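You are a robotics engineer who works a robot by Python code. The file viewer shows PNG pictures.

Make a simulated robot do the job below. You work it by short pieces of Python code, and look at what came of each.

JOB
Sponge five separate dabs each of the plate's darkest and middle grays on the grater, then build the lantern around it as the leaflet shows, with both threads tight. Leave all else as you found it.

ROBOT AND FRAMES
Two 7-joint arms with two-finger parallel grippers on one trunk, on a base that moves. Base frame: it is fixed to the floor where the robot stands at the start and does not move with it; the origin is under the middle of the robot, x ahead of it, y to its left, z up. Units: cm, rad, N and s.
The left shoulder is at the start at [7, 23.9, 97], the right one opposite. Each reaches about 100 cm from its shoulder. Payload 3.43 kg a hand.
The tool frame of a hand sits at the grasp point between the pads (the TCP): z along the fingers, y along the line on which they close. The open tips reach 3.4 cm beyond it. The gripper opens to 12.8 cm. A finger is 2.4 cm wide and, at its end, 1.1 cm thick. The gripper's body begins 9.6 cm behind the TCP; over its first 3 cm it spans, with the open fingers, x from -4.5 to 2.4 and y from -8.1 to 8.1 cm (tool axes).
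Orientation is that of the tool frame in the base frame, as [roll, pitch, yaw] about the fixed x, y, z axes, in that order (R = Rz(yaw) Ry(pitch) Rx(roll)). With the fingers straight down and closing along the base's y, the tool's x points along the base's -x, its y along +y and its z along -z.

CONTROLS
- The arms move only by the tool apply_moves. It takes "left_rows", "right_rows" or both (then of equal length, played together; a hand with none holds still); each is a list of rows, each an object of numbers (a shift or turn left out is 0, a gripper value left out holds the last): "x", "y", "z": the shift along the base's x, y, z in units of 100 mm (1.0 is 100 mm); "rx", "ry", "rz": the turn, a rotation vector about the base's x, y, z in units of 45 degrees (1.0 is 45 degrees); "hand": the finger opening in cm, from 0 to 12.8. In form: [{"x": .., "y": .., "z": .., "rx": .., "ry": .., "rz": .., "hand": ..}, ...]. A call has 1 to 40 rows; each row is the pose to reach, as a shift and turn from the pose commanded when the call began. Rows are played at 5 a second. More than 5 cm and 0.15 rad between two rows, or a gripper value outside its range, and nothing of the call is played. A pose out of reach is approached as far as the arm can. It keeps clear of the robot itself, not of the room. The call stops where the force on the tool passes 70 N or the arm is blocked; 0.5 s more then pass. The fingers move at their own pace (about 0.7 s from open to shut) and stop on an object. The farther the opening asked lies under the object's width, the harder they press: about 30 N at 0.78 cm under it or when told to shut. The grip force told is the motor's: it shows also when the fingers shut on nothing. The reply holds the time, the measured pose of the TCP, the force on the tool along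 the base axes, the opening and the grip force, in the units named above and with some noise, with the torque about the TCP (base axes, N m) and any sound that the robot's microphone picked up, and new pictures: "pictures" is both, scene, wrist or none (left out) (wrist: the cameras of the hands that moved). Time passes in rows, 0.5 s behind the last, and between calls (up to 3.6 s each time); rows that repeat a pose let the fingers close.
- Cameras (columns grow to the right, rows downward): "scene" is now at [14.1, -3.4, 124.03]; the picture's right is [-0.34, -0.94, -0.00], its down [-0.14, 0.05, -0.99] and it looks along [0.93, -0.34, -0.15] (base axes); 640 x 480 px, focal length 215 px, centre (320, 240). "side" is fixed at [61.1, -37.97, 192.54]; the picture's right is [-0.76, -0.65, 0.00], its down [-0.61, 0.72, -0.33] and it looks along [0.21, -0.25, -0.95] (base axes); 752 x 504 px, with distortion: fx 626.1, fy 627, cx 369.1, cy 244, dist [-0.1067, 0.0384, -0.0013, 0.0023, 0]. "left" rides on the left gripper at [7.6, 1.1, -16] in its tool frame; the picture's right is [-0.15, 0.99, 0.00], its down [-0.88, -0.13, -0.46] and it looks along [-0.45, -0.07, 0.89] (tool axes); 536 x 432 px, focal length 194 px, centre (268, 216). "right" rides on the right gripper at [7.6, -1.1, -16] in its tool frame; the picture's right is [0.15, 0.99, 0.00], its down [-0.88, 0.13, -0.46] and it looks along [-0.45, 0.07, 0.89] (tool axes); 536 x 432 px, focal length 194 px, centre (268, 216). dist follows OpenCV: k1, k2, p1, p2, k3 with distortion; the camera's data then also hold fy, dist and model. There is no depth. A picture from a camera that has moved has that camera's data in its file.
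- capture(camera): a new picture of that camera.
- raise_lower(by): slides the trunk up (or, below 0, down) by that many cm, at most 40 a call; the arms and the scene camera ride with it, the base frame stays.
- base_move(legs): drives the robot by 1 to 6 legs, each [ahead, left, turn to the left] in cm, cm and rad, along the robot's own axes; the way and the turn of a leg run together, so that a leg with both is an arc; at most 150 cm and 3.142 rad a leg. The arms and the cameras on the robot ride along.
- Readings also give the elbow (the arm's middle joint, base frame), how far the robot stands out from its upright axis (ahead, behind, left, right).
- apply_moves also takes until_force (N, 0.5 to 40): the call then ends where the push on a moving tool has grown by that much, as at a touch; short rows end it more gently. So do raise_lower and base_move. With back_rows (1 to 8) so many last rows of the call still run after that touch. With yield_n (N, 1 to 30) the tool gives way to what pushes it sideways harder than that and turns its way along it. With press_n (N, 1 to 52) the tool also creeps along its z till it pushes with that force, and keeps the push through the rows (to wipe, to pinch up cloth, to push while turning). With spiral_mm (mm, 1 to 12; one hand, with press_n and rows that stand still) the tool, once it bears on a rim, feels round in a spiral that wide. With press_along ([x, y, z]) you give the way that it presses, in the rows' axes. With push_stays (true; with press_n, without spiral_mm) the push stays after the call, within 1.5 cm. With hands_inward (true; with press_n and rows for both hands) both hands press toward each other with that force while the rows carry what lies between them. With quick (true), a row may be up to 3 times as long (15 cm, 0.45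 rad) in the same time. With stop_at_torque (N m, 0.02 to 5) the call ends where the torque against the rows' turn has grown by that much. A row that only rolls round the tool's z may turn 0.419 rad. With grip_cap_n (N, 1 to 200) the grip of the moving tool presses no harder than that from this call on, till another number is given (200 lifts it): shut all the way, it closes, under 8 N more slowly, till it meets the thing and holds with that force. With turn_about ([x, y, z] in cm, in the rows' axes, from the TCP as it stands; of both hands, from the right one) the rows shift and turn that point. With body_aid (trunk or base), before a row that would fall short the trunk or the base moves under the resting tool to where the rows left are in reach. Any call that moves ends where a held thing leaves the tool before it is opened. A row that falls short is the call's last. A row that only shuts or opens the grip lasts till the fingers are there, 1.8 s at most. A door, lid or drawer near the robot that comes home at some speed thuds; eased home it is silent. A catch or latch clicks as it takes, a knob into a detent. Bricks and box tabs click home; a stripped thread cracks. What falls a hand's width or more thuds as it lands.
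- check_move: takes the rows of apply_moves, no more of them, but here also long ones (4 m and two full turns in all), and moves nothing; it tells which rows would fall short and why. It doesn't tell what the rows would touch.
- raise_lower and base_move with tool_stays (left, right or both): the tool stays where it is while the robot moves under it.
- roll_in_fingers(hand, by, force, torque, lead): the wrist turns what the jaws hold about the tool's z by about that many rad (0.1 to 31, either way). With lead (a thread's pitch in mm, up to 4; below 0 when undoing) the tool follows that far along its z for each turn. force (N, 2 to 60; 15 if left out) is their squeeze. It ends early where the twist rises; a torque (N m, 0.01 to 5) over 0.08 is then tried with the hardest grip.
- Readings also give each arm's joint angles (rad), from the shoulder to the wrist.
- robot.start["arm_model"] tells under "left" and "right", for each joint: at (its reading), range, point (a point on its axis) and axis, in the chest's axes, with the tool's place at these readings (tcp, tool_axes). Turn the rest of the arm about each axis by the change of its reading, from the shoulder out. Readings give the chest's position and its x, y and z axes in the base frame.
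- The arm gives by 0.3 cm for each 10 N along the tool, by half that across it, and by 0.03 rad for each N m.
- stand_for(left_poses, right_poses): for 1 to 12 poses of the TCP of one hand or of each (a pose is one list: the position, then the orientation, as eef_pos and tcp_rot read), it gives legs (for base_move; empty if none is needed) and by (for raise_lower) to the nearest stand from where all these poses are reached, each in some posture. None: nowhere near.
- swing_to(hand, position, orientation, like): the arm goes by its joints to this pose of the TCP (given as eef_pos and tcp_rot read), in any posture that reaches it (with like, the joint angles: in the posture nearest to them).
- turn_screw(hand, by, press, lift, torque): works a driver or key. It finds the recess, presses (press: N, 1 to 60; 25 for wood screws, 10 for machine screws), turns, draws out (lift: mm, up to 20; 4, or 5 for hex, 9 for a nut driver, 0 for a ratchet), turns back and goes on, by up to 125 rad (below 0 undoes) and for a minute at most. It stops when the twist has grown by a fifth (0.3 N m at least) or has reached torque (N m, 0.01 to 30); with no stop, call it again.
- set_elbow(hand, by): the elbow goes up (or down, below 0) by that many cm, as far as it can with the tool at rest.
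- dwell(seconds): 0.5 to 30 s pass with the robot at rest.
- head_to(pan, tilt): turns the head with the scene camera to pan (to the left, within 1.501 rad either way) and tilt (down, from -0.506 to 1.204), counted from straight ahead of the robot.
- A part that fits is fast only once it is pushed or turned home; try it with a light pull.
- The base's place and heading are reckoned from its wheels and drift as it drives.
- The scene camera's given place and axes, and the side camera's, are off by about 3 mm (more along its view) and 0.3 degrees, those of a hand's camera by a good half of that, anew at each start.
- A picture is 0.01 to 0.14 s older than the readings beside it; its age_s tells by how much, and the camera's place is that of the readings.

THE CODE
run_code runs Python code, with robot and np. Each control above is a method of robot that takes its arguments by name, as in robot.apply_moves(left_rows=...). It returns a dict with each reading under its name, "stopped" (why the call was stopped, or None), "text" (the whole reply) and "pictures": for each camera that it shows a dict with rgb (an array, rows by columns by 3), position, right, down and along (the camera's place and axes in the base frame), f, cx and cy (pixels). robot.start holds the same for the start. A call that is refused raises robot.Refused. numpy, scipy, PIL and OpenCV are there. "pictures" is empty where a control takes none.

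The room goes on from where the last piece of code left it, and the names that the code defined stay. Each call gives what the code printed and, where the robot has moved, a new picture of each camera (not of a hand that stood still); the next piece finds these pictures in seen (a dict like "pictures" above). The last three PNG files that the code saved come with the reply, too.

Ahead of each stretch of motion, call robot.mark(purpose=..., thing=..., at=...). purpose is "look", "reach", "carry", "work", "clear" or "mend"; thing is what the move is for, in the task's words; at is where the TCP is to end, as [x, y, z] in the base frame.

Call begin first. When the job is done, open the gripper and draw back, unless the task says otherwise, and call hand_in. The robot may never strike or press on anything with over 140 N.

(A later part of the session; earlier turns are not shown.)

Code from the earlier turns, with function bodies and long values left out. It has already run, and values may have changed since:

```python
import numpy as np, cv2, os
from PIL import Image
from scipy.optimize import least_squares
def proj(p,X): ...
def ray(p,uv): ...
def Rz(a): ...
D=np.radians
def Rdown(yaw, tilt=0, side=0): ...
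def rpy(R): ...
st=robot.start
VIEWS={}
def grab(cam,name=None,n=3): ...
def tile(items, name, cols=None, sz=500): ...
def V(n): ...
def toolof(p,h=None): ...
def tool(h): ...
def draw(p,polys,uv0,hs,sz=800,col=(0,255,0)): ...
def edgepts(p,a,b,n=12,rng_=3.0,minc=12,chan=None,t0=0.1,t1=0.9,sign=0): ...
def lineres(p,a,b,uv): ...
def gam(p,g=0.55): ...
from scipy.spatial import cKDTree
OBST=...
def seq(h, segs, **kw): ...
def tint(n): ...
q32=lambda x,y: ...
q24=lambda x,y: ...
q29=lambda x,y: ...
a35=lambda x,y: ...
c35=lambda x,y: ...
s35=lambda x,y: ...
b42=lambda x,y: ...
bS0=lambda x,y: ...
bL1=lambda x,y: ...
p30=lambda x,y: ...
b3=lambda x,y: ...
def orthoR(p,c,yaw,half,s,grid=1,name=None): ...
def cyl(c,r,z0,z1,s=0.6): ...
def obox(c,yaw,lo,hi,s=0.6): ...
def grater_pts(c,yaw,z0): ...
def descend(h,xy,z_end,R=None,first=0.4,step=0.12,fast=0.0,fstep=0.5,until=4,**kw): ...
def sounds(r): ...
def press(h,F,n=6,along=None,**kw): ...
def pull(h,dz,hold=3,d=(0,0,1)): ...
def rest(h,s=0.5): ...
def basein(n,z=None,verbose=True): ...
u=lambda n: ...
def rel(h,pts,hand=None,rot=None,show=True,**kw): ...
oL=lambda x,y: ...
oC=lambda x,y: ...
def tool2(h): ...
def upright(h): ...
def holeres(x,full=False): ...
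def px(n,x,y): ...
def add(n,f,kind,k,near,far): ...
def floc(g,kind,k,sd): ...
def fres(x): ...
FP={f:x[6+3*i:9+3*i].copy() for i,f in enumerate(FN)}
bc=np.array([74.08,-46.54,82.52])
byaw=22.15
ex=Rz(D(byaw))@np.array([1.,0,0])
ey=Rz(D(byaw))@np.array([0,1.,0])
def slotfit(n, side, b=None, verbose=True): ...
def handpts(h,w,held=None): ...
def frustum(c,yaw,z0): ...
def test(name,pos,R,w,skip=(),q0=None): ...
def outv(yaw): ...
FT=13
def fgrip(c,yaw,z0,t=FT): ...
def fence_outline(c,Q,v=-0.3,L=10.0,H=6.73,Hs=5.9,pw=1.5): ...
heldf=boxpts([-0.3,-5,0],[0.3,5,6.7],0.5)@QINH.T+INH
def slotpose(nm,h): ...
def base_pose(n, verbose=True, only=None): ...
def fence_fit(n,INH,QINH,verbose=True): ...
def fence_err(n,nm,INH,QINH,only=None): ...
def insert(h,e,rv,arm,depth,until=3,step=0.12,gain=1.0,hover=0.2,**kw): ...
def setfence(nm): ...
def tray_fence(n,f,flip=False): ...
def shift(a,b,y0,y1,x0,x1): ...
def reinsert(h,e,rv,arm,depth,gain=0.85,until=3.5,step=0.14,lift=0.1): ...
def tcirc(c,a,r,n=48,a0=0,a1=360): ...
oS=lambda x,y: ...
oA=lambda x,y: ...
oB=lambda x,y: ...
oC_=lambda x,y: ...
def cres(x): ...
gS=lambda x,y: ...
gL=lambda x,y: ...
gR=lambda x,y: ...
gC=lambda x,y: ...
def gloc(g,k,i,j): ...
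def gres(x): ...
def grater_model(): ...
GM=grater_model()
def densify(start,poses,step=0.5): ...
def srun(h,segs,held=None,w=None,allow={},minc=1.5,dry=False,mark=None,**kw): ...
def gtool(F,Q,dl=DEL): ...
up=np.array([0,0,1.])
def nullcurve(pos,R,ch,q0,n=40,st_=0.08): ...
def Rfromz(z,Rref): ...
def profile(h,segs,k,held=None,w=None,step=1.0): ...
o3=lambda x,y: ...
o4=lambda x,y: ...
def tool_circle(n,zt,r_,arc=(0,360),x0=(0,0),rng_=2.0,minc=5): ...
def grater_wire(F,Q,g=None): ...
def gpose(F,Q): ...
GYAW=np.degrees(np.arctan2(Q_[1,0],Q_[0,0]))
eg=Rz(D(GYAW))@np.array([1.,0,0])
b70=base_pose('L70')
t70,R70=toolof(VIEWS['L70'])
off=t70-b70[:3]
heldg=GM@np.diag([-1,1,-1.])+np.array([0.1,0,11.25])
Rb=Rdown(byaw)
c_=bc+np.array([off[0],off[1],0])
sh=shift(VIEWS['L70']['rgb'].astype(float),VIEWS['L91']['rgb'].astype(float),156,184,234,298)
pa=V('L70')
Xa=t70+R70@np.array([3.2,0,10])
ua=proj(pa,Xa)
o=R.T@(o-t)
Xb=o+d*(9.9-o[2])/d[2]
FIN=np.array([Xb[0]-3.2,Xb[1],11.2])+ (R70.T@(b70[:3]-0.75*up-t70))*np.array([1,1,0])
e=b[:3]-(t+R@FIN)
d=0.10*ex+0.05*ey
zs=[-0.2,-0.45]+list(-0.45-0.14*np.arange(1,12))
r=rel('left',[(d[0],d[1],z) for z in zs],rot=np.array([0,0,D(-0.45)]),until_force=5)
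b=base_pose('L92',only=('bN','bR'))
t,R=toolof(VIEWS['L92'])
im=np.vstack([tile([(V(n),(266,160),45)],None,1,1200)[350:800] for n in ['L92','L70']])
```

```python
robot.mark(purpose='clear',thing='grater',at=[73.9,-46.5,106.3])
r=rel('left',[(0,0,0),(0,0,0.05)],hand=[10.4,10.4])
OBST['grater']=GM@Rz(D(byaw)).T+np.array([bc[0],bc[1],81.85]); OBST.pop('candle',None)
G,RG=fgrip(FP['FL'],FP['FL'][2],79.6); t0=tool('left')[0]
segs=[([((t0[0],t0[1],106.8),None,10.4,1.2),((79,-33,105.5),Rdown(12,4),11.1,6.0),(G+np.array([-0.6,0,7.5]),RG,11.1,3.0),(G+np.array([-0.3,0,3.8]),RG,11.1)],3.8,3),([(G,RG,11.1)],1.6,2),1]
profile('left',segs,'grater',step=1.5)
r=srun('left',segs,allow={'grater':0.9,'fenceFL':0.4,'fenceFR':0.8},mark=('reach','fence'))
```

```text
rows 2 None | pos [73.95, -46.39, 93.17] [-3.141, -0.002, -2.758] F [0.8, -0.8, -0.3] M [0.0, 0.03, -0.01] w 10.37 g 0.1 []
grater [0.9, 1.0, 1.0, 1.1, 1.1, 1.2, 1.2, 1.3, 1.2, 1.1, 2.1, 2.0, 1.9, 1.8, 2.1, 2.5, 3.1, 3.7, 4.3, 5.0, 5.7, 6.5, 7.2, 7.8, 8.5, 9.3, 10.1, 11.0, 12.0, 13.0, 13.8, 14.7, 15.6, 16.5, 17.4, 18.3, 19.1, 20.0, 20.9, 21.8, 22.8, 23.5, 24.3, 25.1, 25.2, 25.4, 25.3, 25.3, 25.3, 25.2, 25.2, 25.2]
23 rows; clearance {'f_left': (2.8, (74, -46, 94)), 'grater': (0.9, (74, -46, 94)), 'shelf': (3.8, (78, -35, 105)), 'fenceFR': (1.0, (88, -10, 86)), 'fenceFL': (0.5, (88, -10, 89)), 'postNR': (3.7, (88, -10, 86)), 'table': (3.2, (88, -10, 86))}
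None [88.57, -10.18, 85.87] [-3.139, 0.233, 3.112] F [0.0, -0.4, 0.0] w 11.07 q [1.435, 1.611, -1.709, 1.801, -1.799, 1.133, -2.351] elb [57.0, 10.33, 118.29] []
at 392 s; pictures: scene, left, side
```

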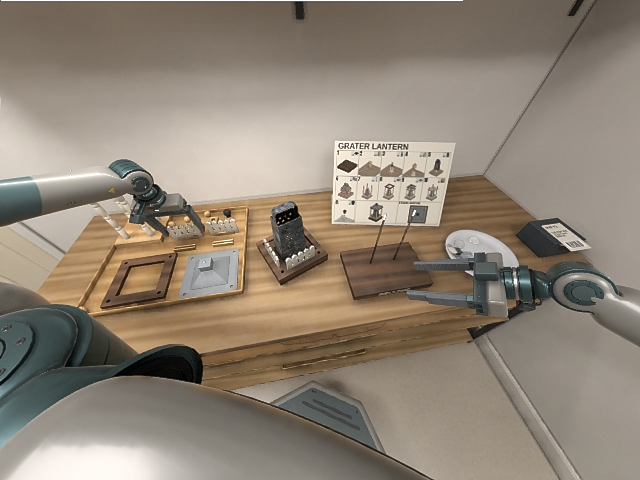

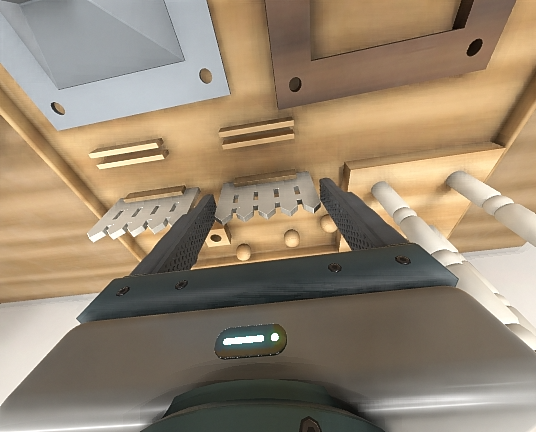

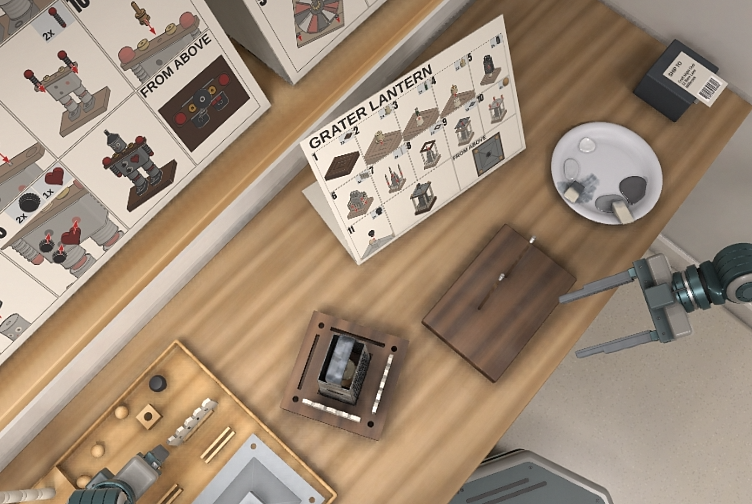

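```python
grab('left','L93'); grab('side','S93'); c,Q,t,R=tray_fence('L93','FL')
P,RP=slotpose('right',0.5); OB_f=OBST.pop('fenceFL')
def right_path(t): return [([(t+np.array([0,0,9]),None,None,3.0),((88.5,-32,95.4),Rdown(20,FT),None,5.0),((88,-48,95.4),Rdown(70,10),None,5.0),((81.5,-56.5,95.4),Rdown(105,10),None,3.0),(P+np.array([0,0,5.5])-1.0*ey,RP,None,2.5),(P+np.array([0,0,1.8]),RP)],3.4,3),([(P,RP)],1.0,1),1]
segs=right_path(t); profile('left',segs,'grater',heldf,9.9,1.5); srun('left',segs,held=heldf,w=9.9,allow={'base':0.3,'table':0.2,'f_near':0.4,'fenceFR':1.0,'grater':1.1},dry=True)
```

```text
fence [ 89.126 -10.092  79.559  -1.858] in tool [1.016 0.015 6.262] yaw off -0.33 pts 42 rms 1.85
grater [25.4, 25.4, 25.5, 25.6, 25.7, 25.8, 25.4, 25.0, 24.6, 23.6, 22.7, 21.8, 20.9, 20.0, 19.2, 18.4, 17.7, 17.0, 16.2, 15.6, 14.9, 13.7, 12.6, 11.5, 10.4, 9.4, 8.6, 7.9, 7.5, 7.3, 7.1, 6.9, 6.9, 6.9, 6.9, 6.9, 6.2, 5.6, 5.0, 4.5, 3.8, 2.9, 2.0, 1.7, 1.3, 1.1, 1.6, 2.5, 3.3, 4.1, 4.2, 4.4, 3.8, 3.3, 3.0, 2.7, 2.1, 1.3, 1.3, 1.3, 1.3]
28 rows; clearance {'postNR': (3.7, (89, -10, 91)), 'fenceFR': (1.7, (89, -10, 86)), 'table': (0.7, (89, -10, 86)), 'grater': (1.1, (85, -52, 95)), 'base': (0.7, (77, -53, 89)), 'f_near': (0.6, (77, -53, 89))}
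ok (dry)
at 392 s; pictures: scene, side, a.png
```

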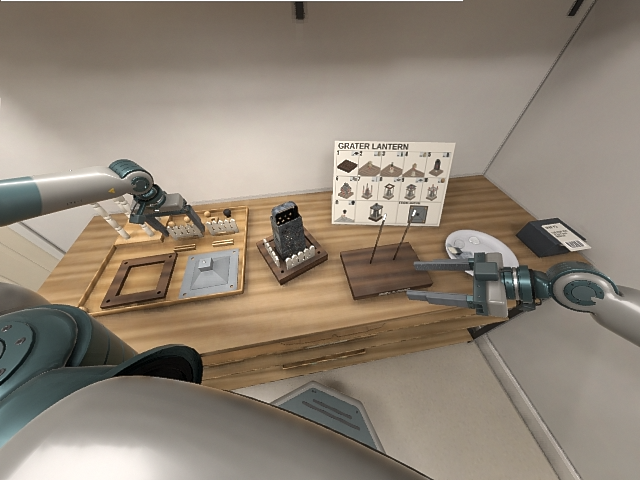

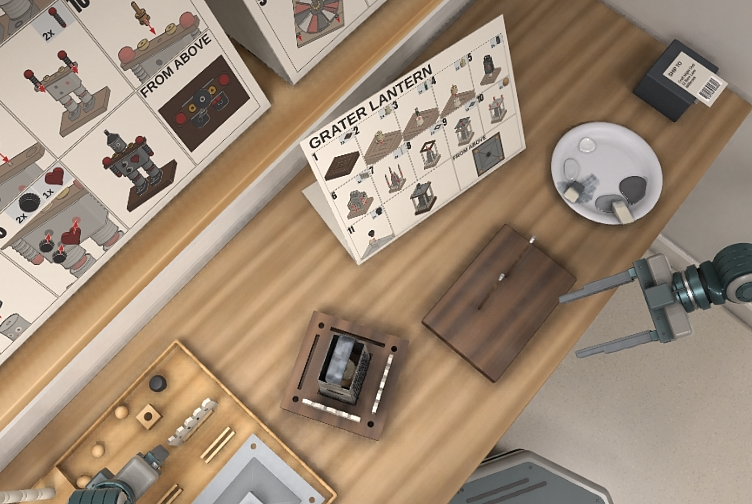

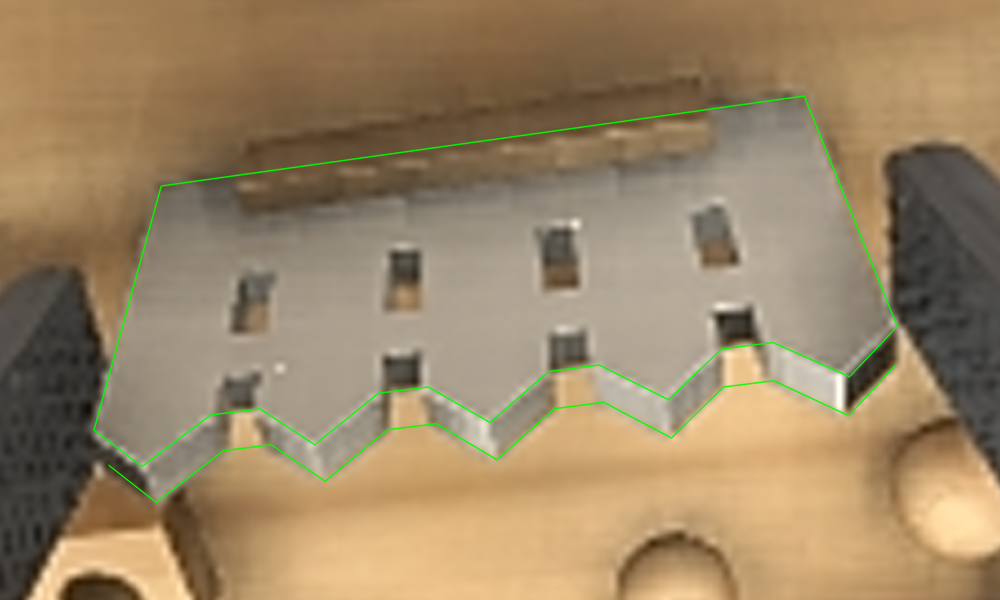

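```python
r=rel('left',[(-0.1,0.0,0)]*4,hand=[10.4,0,0,0])
t,R=tool('left'); QINH=R.T@Q; INH=np.array([0.95,0,6.22]); P,RP=slotpose('right',0.5)
def loc(a,b,z): return np.array([bc[0],bc[1],0])+a*ex+b*ey+np.array([0,0,z])
segs=[([(t+np.array([0,0,9]),None,None,3.0),((88,-28,95.4),Rdown(35,FT),None,5.0),(loc(14.5,0,95.4),Rdown(85,10),None,4.0),(loc(13,-9.5,95.4),Rdown(byaw+90,10),None,4.0),(loc(1,-9.8,95.2),RP,None,2.5),(P+np.array([0,0,1.8])-0.3*ey,RP)],3.4,3),([(P,RP)],1.0,1),1]
rows,poses=seq('left',segs); dn=densify((t,R,0),poses); tr_=cKDTree(OBST['grater'])
tm=min(tr_.query(handpts('left',9.9,heldf)@q[1].T+q[0])[0].min() for q in dn if q[0][2]>93.5); print('transit clearance',tm)
profile('left',segs,'grater',heldf,9.9,1.5)
if tm>3 and 9.5<r['left_width']<10.2: r=srun('left',segs,held=heldf,w=9.9,allow={'base':0.3,'table':0.2,'f_near':0.4,'fenceFR':1.0,'grater':1.1},mark=('carry','fence'))
```

```text
rows 4 None | pos [88.51, -10.13, 85.92] [-3.137, 0.231, 3.112] F [0.7, 1.3, -0.8] M [0.02, -0.03, -0.02] w 9.9 g 30.3 []
transit clearance 3.168313422084026
grater [25.3, 25.4, 25.5, 25.5, 25.6, 25.8, 25.3, 24.9, 24.5, 23.5, 22.6, 21.8, 21.0, 20.2, 19.5, 18.7, 17.5, 16.1, 14.7, 13.5, 12.2, 10.8, 9.6, 9.0, 8.5, 8.1, 7.7, 7.6, 7.6, 7.6, 7.7, 7.5, 6.7, 6.2, 5.8, 5.6, 5.3, 5.0, 4.7, 4.5, 4.5, 4.2, 4.4, 3.8, 3.6, 3.8, 3.7, 3.7, 3.8, 3.8, 3.8, 3.8, 3.5, 3.3, 3.3, 3.0, 2.4, 1.6, 1.4, 1.3, 1.3]
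28 rows; clearance {'postNR': (3.7, (89, -10, 86)), 'fenceFR': (1.7, (89, -10, 86)), 'table': (0.8, (89, -10, 86)), 'grater': (1.3, (77, -53, 89)), 'base': (0.6, (77, -53, 89)), 'f_near': (0.6, (77, -53, 89))}
None [76.65, -53.3, 89.13] [3.141, 0.225, -1.184] F [-0.1, 0.0, -0.3] w 9.9 q [1.494, 0.661, -1.641, 1.693, -1.557, 1.667, 0.412] elb [75.89, -24.05, 116.36] []
at 400 s; pictures: scene, left, side
```

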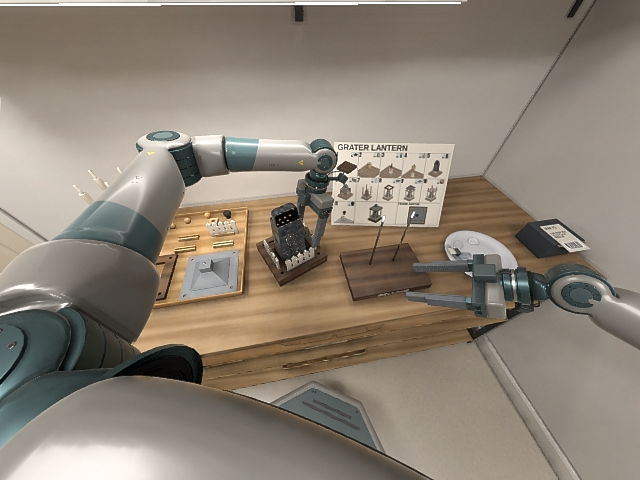

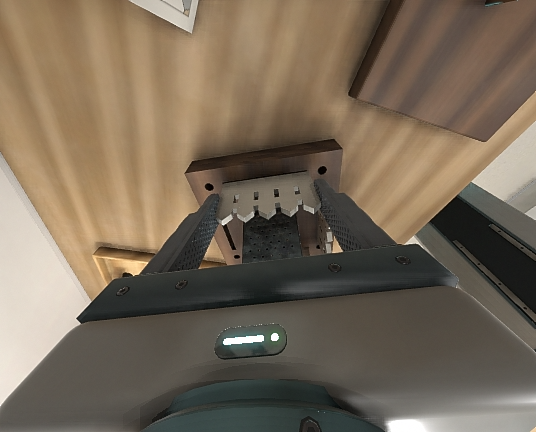

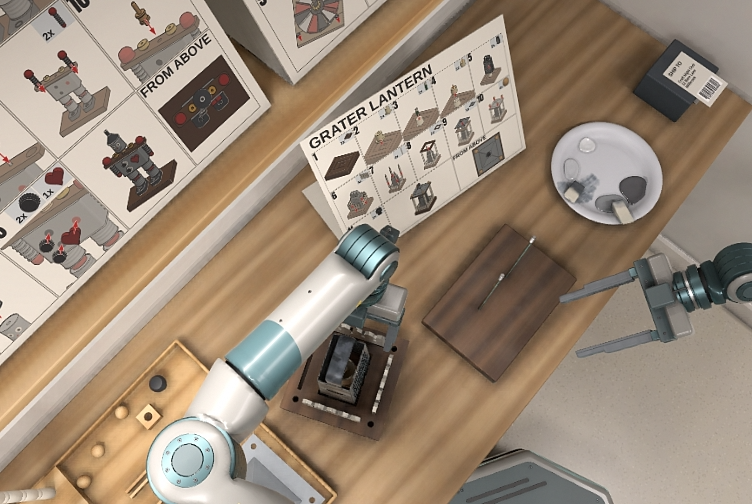

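```python
grab('left','L94')
e,rv,arm=fence_err('L94','right',INH,QINH)
p=V('L94'); cf,Qf=fence_fit('L94',INH,QINH,False)
im=draw(p,[fence_outline(cf,Qf),fence_outline(cf,Qf,0.3)[1:-2]],(268,190),66,1200); Image.fromarray(im[250:950]).save('a.png')
```

```text
L94 base [ 73.842 -46.51   82.512  22.173] ['bF', 'bL', 'bR'] res px 0.06
fence in hand [1.062 0.089 6.195] yaw 0.24 [40, 1, 1] med res [-0.0, 0.27, -0.23]
move: out -0.122 along 0.231, height 0.400; yaw err -0.05 deg, roll -0.16 lean -0.26
at 400 s; pictures: a.png
```

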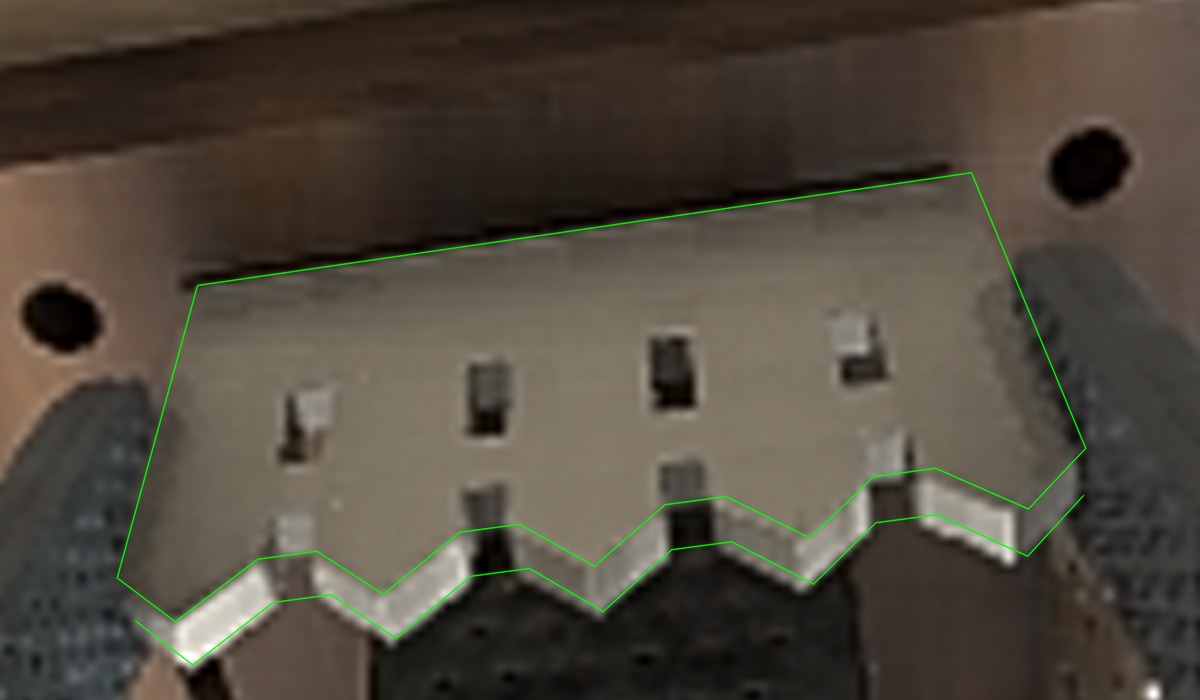

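```python
def fence_fit(n,INH,QINH,verbose=True):
    p=V(n); t,R=toolof(VIEWS[n]); x=np.zeros(4)
    def pose(x): return t+R@(INH+np.array([x[0],x[1],x[2]])),R@QINH@Rz(x[3])
    for it in range(2):
        c,Q=pose(x); E=[]
        for a,b,m in [((-4.7,0),(4.7,0),40),((-5,0.25),(-5,2.2),8),((5,0.25),(5,2.2),8)]:
            A=np.array([-0.3,*a]); B=np.array([-0.3,*b]); E.append((A,B,edgepts(p,c+Q@A,c+Q@B,m,2.0,8,None,0,1)))
        def f(y):
            c,Q=pose(y); return np.r_[np.concatenate([lineres(p,c+Q@A,c+Q@B,uv)/0.35 for A,B,uv in E]),y[2]/0.06,y[0]/0.5,(INH[1]+y[1]-0.01)/0.012]
        s=least_squares(f,x,loss='soft_l1'); x=s.x
    if verbose: print('fence in hand',np.round(INH+x[:3],3),'yaw',round(np.degrees(x[3]),2),[len(e[2]) for e in E])
    return pose(x)
e,rv,arm=fence_err('L94','right',INH,QINH)
z_h=st['left_eef_pos'][2]
r=insert('left',e,np.zeros(3),arm,2.2,until=3.5,step=0.14,gain=0.85); dz=z_h+e[2]-r['left_eef_pos'][2]; print('sank below rim',dz)
grab('left','L95')
if dz<1: e,rv,arm=fence_err('L95','right',INH,QINH)
Image.fromarray(tile([(gam(V('L95'),0.7),(268,190),66)],None,1,1200)[250:950]).save('b.png')
```

```text
L94 base [ 73.842 -46.51   82.512  22.173] ['bF', 'bL', 'bR'] res px 0.06
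fence in hand [1.061 0.013 6.196] yaw 0.24 [40, 2, 1]
move: out -0.122 along 0.155, height 0.399; yaw err -0.05 deg, roll -0.16 lean -0.26
rows 19 stopped in row 19 (left hand): the force | pos [76.82, -52.98, 87.13] [-3.138, 0.231, -1.184] F [1.2, -0.8, -0.9] M [-0.05, -0.05, -0.04] w 9.9 g 29.5 []
sank below rim 1.6009476652720593
at 405 s; pictures: scene, left, side, b.png
```

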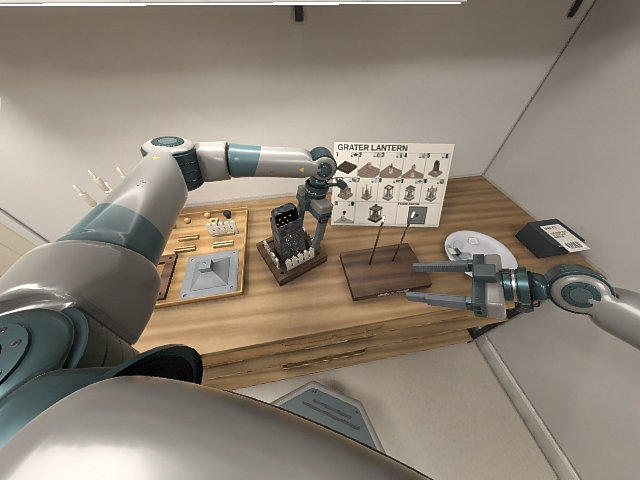

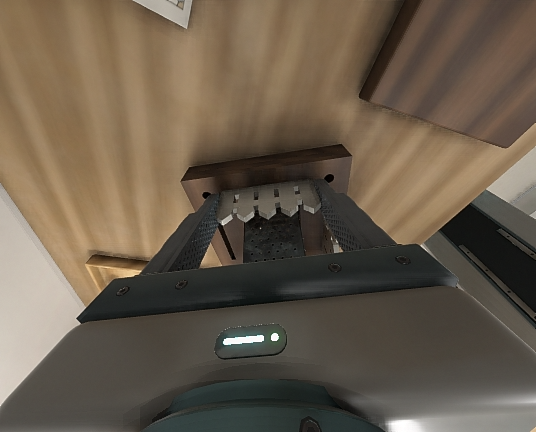

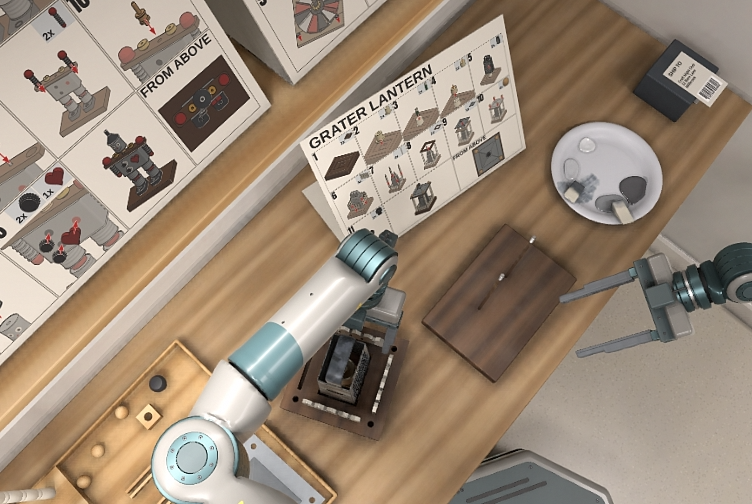

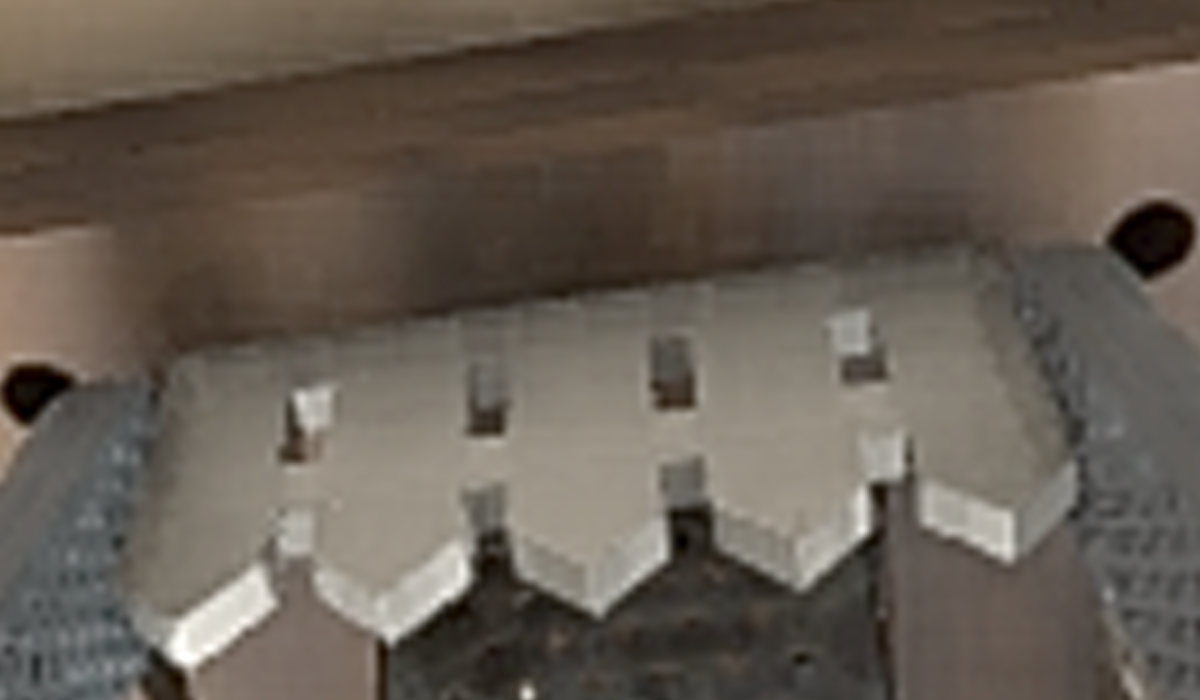

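```python
base_pose('S66'); base_pose('S93')
setfence('right')
robot.mark(purpose='clear',thing='fence',at=[77.5,-55,94])
r=rel('left',[(0,0,0),(0,0,0.05)],hand=[10.6,10.6])
G,RG=fgrip(FP['FR'],FP['FR'][2]+180,79.6); t0,R0_=tool('left')
segs=[([(t0+np.array([0,0,3])-1.2*ey,None,10.6,1.0),(loc(1,-10,94.5),None,10.6,2.5),(loc(13,-9,94.5),Rdown(150,10),11.1,4.0),(loc(14.5,4,94.5),Rdown(178.5,FT),11.1,4.0),(G+np.array([0.5,0,7.5]),RG,11.1,2.5),(G+np.array([0.3,0,3.8]),RG,11.1)],3.6,3),([(G,RG,11.1)],1.6,2),1]
profile('left',segs,'grater',step=1.5)
r=srun('left',segs,allow={'grater':1.1,'fenceFR':0.4,'f_near':0.25,'f_right':0.15,'base':1.0},dry=True)
```

```text
S66 base [ 74.139 -46.516  82.492  22.124] ['bF', 'bL', 'bN', 'bR'] res px 0.08
S93 base [ 74.137 -46.512  82.491  22.141] ['bF', 'bL', 'bN', 'bR'] res px 0.1
rows 2 None | pos [76.99, -53.16, 87.14] [-3.139, 0.231, -1.184] F [0.4, -0.8, -0.1] M [-0.01, 0.01, -0.02] w 10.59 g 0.1 []
grater [1.6, 2.0, 2.5, 3.0, 3.6, 3.9, 4.1, 4.6, 4.8, 5.1, 5.4, 5.7, 6.0, 6.5, 6.7, 7.1, 6.9, 6.9, 6.5, 6.2, 6.0, 5.9, 6.0, 6.2, 6.7, 7.1, 7.6, 8.2, 8.8, 9.4, 10.1, 10.8, 11.5, 12.3, 13.1, 14.0, 14.8, 15.7, 16.6, 16.8, 16.8, 16.5, 16.3, 16.1, 16.0, 15.9, 15.9]
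23 rows; clearance {'base': (1.6, (77, -53, 88)), 'f_near': (0.5, (77, -53, 88)), 'grater': (1.3, (77, -53, 88)), 'f_right': (0.1, (77, -54, 90)), 'table': (3.2, (89, -23, 86)), 'wall': (3.7, (90, -23, 90)), 'fenceFR': (0.5, (90, -23, 89))}
NOT RUN: {'f_right': (0.1, 7)} every row is in reach 24.1
at 405 s; pictures: scene, left, side
```

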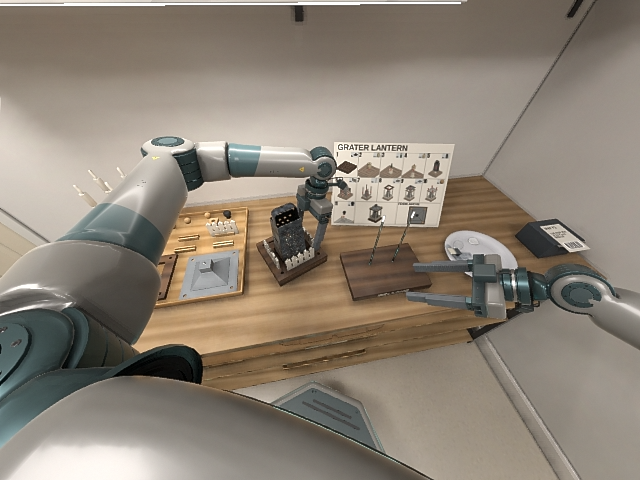

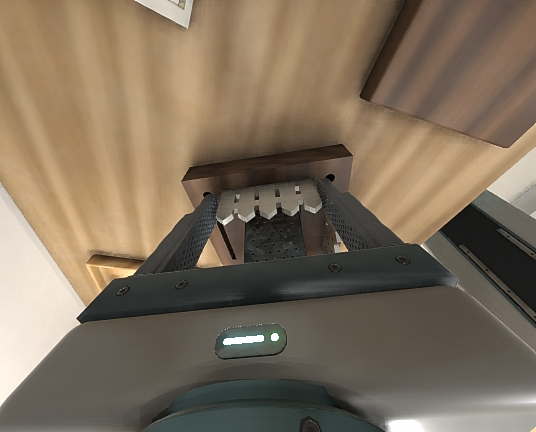

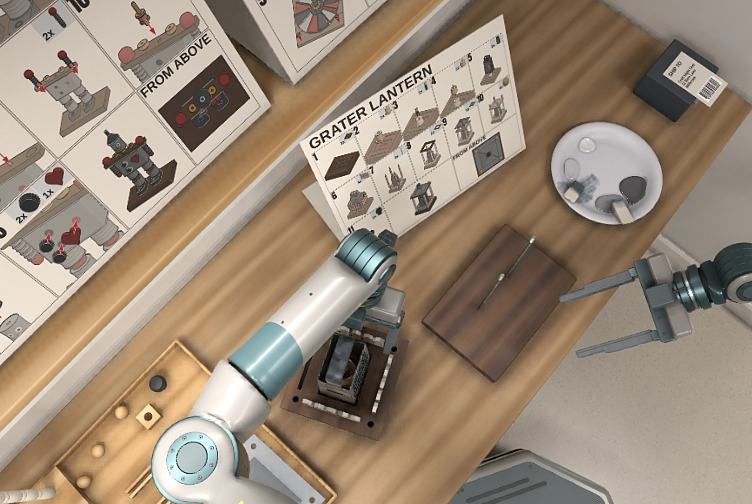

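```python
segs=[([(t0+np.array([0,0,3])-1.2*ey,None,10.6,1.0),(t0+np.array([0,0,7.3])-2.8*ey,None,10.6,2.0),(loc(13,-9,94.5),Rdown(150,10),11.1,4.0),(loc(14.5,4,94.5),Rdown(178.5,FT),11.1,4.0),(G+np.array([0.5,0,7.5]),RG,11.1,2.5),(G+np.array([0.3,0,3.8]),RG,11.1)],3.6,3),([(G,RG,11.1)],1.6,2),1]
profile('left',segs,'f_right',step=1.5)
r=srun('left',segs,allow={'grater':1.1,'fenceFR':0.4,'f_near':0.25,'f_right':0.15,'base':1.0},mark=('reach','fence'))
```

```text
f_right [0.1, 0.2, 0.1, 1.0, 2.1, 3.3, 3.7, 4.2, 4.3, 4.4, 4.5, 4.7, 4.8, 5.0, 4.9, 5.1, 5.0, 5.0, 4.9, 4.9, 5.0, 5.2, 5.6, 6.1, 6.8, 7.6, 8.4, 9.4, 10.4, 11.5, 12.6, 13.7, 14.8, 15.9, 17.0, 18.1, 19.2, 20.3, 21.4, 21.6, 21.9, 21.9, 21.8, 21.6, 21.5, 21.5, 21.5]
23 rows; clearance {'base': (1.6, (77, -53, 88)), 'f_near': (0.5, (77, -53, 88)), 'grater': (1.3, (77, -53, 88)), 'f_right': (0.1, (77, -53, 88)), 'table': (3.2, (89, -23, 86)), 'wall': (3.7, (90, -23, 90)), 'fenceFR': (0.5, (90, -23, 89))}
NOT RUN: {'f_right': (0.1, 0)} every row is in reach 24.1
at 405 s; pictures: scene, side
```

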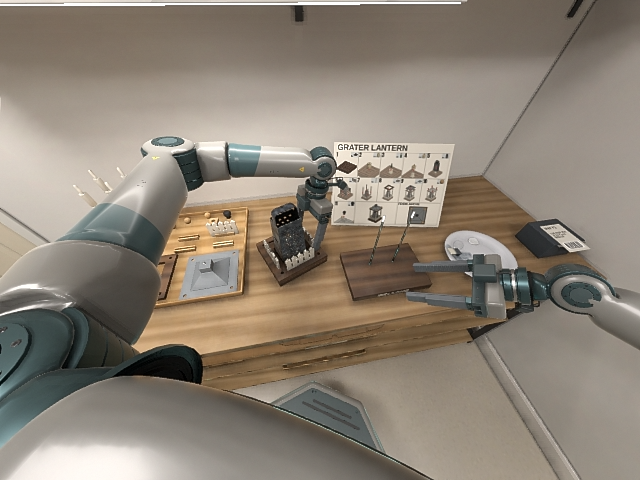

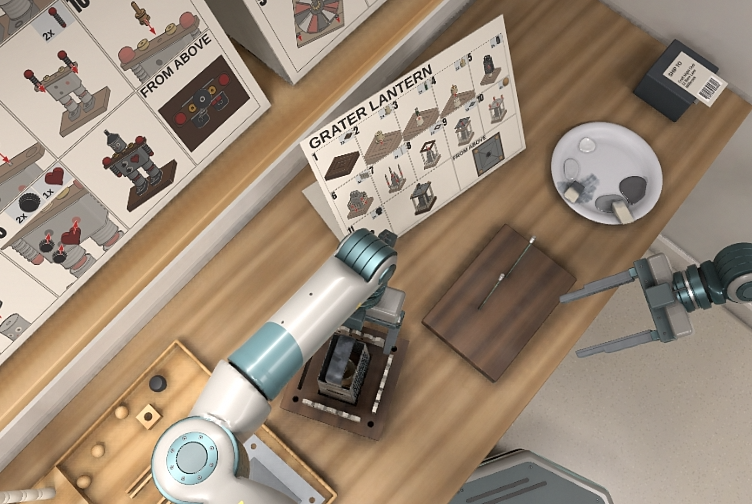

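```python
segs[0][0][0]=(t0+np.array([0,0,3])-1.2*ey,None,11.0,1.0); segs[0][0][1]=(t0+np.array([0,0,7.3])-2.8*ey,None,11.1,2.0)
r=srun('left',segs,allow={'grater':1.1,'fenceFR':0.4,'f_near':0.25,'f_right':0.05,'base':1.0},mark=('reach','fence'))
```

```text
23 rows; clearance {'base': (1.6, (77, -53, 88)), 'f_near': (0.4, (77, -53, 88)), 'grater': (1.3, (77, -53, 88)), 'f_right': (0.1, (77, -53, 88)), 'table': (3.2, (89, -23, 86)), 'wall': (3.7, (90, -23, 90)), 'fenceFR': (0.5, (90, -23, 89))}
None [89.11, -23.12, 85.96] [3.135, 0.225, -0.023] F [0.4, -0.3, 0.6] w 11.09 q [1.414, 1.218, -1.625, 1.452, -1.442, 1.52, 0.754] elb [68.96, -1.61, 116.23] []
at 411 s; pictures: scene, left, side
```

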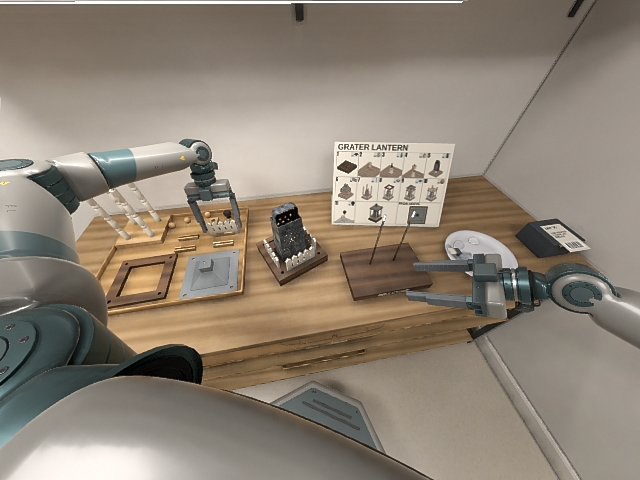

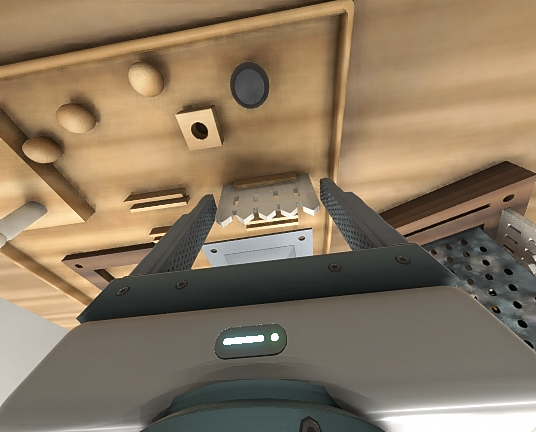

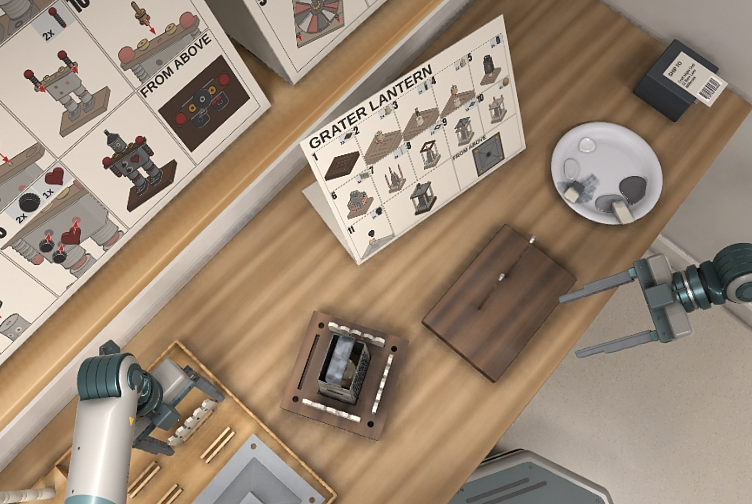

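```python
grab('left','L96'); grab('side','S96'); grab('scene','C96'); grab('right','R96'); c,Q,t,R=tray_fence('L96','FR',flip=True)
```

```text
fence [ 88.434 -23.169  79.68  177.651] in tool [ 0.732 -0.069  6.195] yaw off -0.87 pts 44 rms 1.58
at 411 s; pictures: a.png
```

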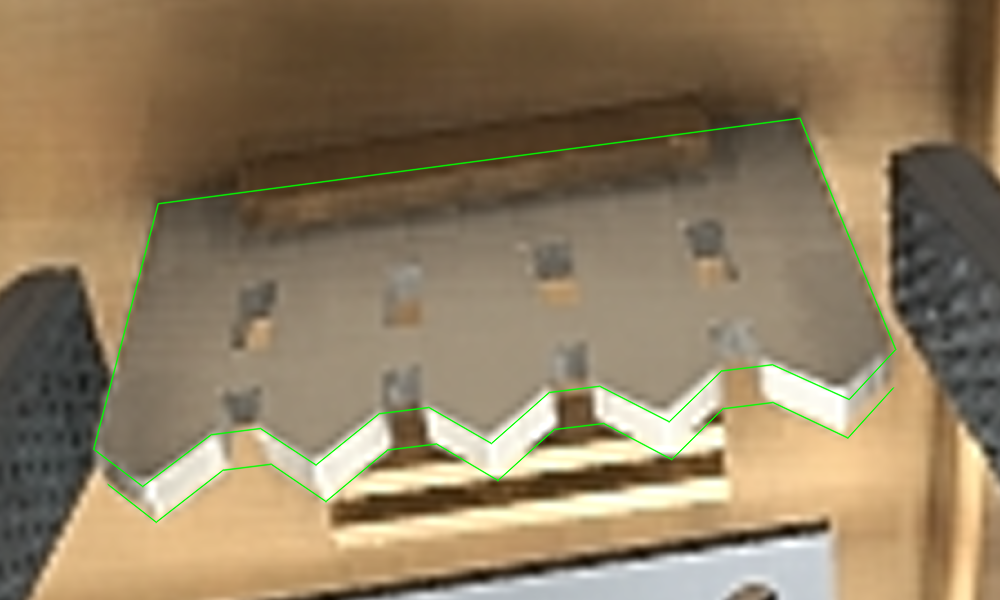

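```python
r=rel('left',[(-0.15,0.07,0)]*4,hand=[10.4,0,0,0])
t,R=tool('left'); QINH=R.T@Rz(D(178.4)); INH=np.array([0.92,0,6.25]); P,RP=slotpose('far',0.5); OBST.pop('fenceFR')
segs=[([(t+np.array([0,0,7.5]),None,None,3.0),(loc(12,7,94.6),Rdown(195,FT),None,4.0),(loc(9.3,0.3,94.6),RP,None,2.5),(P+np.array([0,0,1.8])+0.2*ex,RP)],3.4,3),([(P,RP)],1.0,1),1]
for k in ('grater','f_left'): profile('left',segs,k,heldf,9.9,1.5)
if 9.5<r['left_width']<10.2: r=srun('left',segs,held=heldf,w=9.9,allow={'base':0.3,'table':0.2,'f_left':0.4,'f_right':0.4,'grater':2.0},mark=('carry','fence'))
```

```text
rows 4 None | pos [89.0, -23.21, 85.95] [3.133, 0.214, -0.026] F [4.1, -1.3, 0.2] M [-0.07, -0.17, -0.04] w 9.88 g 30.0 []
grater [15.7, 15.8, 15.9, 16.0, 16.2, 16.4, 15.7, 14.7, 13.8, 12.9, 12.1, 11.3, 10.5, 9.8, 9.1, 8.5, 7.8, 7.3, 6.8, 6.3, 6.0, 5.7, 5.3, 4.7, 4.2, 3.7, 3.2, 2.7, 2.6, 2.4, 2.4]
f_left [14.1, 14.1, 14.1, 14.0, 13.9, 13.9, 13.0, 12.2, 11.5, 10.8, 10.2, 9.6, 9.1, 8.6, 8.2, 7.8, 7.5, 7.0, 6.6, 6.0, 5.7, 5.3, 4.8, 4.1, 3.4, 2.8, 1.9, 0.9, 0.7, 0.6, 0.6]
15 rows; clearance {'base': (0.6, (81, -44, 89)), 'table': (0.7, (89, -23, 86)), 'f_left': (0.6, (81, -44, 89)), 'grater': (2.4, (81, -44, 89)), 'f_right': (0.6, (81, -44, 89))}
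None [80.84, -43.74, 89.21] [-3.133, 0.236, 0.381] F [0.0, 0.4, -0.2] w 9.88 q [1.442, 0.99, -1.58, 1.71, -1.422, 1.452, 1.641] elb [73.23, -10.36, 116.53] []
at 415 s; pictures: scene, left, side
```

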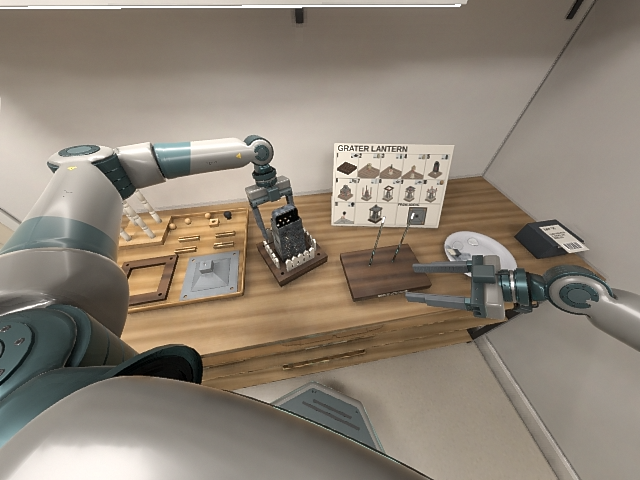

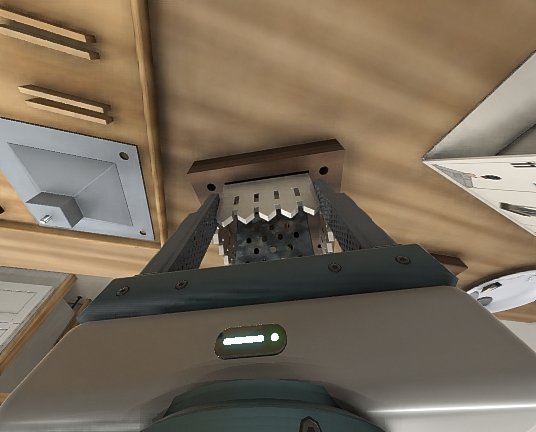

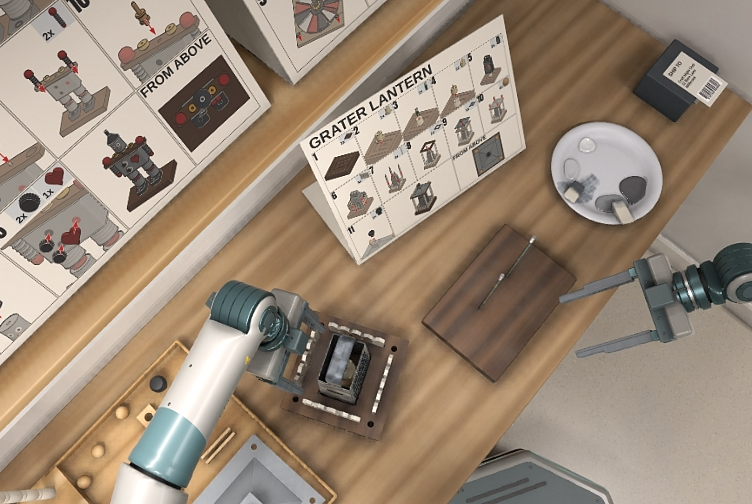

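```python
grab('left','L97')
e,rv,arm=fence_err('L97','far',INH,QINH)
p=V('L97'); cf,Qf=fence_fit('L97',INH,QINH,False)
im=draw(gam(p,0.7),[fence_outline(cf,Qf),fence_outline(cf,Qf,0.3)[1:-2]],(268,190),66,1200); Image.fromarray(im[250:950]).save('a.png')
```

```text
L97 base [ 74.049 -46.647  82.482  22.193] ['bF', 'bL'] res px 0.02
fence in hand [ 0.803 -0.023  6.405] yaw -0.13 [40, 6, 8]
move: out 0.066 along -0.053, height 0.327; yaw err -0.74 deg, roll 0.97 lean 1.16
at 415 s; pictures: a.png
```

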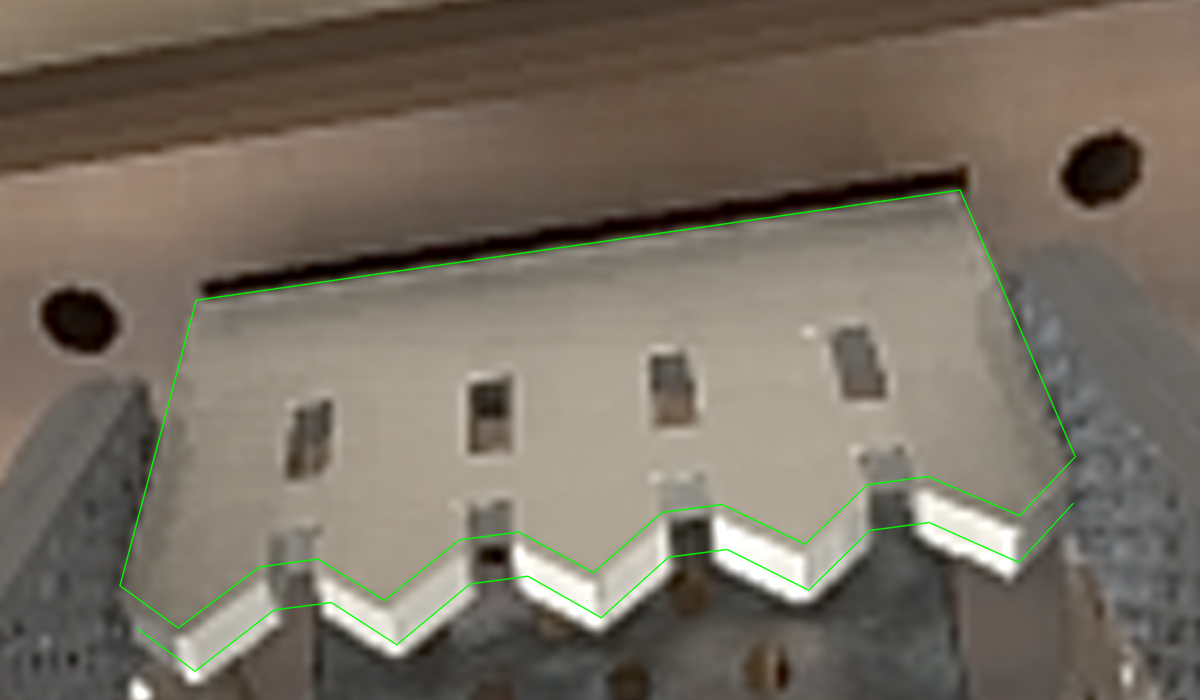

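```python
QINH=Rdown(0,FT+0.3).T
e,rv,arm=fence_err('L97','far',np.array([0.85,0,6.33]),QINH)
z_h=st['left_eef_pos'][2]
r=insert('left',e,rv*0.7,arm,2.2,until=3.5,step=0.14,gain=0.85); dz=z_h+e[2]-r['left_eef_pos'][2]; print('sank below rim',dz)
grab('left','L98')
if dz<1: e,rv,arm=fence_err('L98','far',np.array([0.83,0,6.38]),QINH)
Image.fromarray(tile([(gam(V('L98'),0.7),(268,190),66)],None,1,1200)[250:950]).save('b.png')
```

```text
L97 base [ 74.049 -46.647  82.482  22.193] ['bF', 'bL'] res px 0.02
fence in hand [ 0.816 -0.021  6.374] yaw -0.06 [40, 6, 8]
move: out 0.046 along -0.049, height 0.354; yaw err -0.49 deg, roll 0.52 lean 0.18
rows 19 stopped in row 7 (left hand): the force  | pos [80.76, -43.74, 88.88] [3.137, 0.233, 0.388] F [-0.1, 0.2, 0.2] M [0.0, -0.08, 0.02] w 9.88 g 30.2 []
sank below rim -0.023929040812674884
L98 base [ 73.842 -46.607  82.48   22.099] ['bF', 'bL'] res px 0.02
fence in hand [ 0.772 -0.009  6.425] yaw -0.04 [40, 1, 8]
move: out 0.159 along 0.026, height -0.044; yaw err 0.11 deg, roll -0.22 lean 0.21
at 417 s; pictures: scene, left, side, b.png
```

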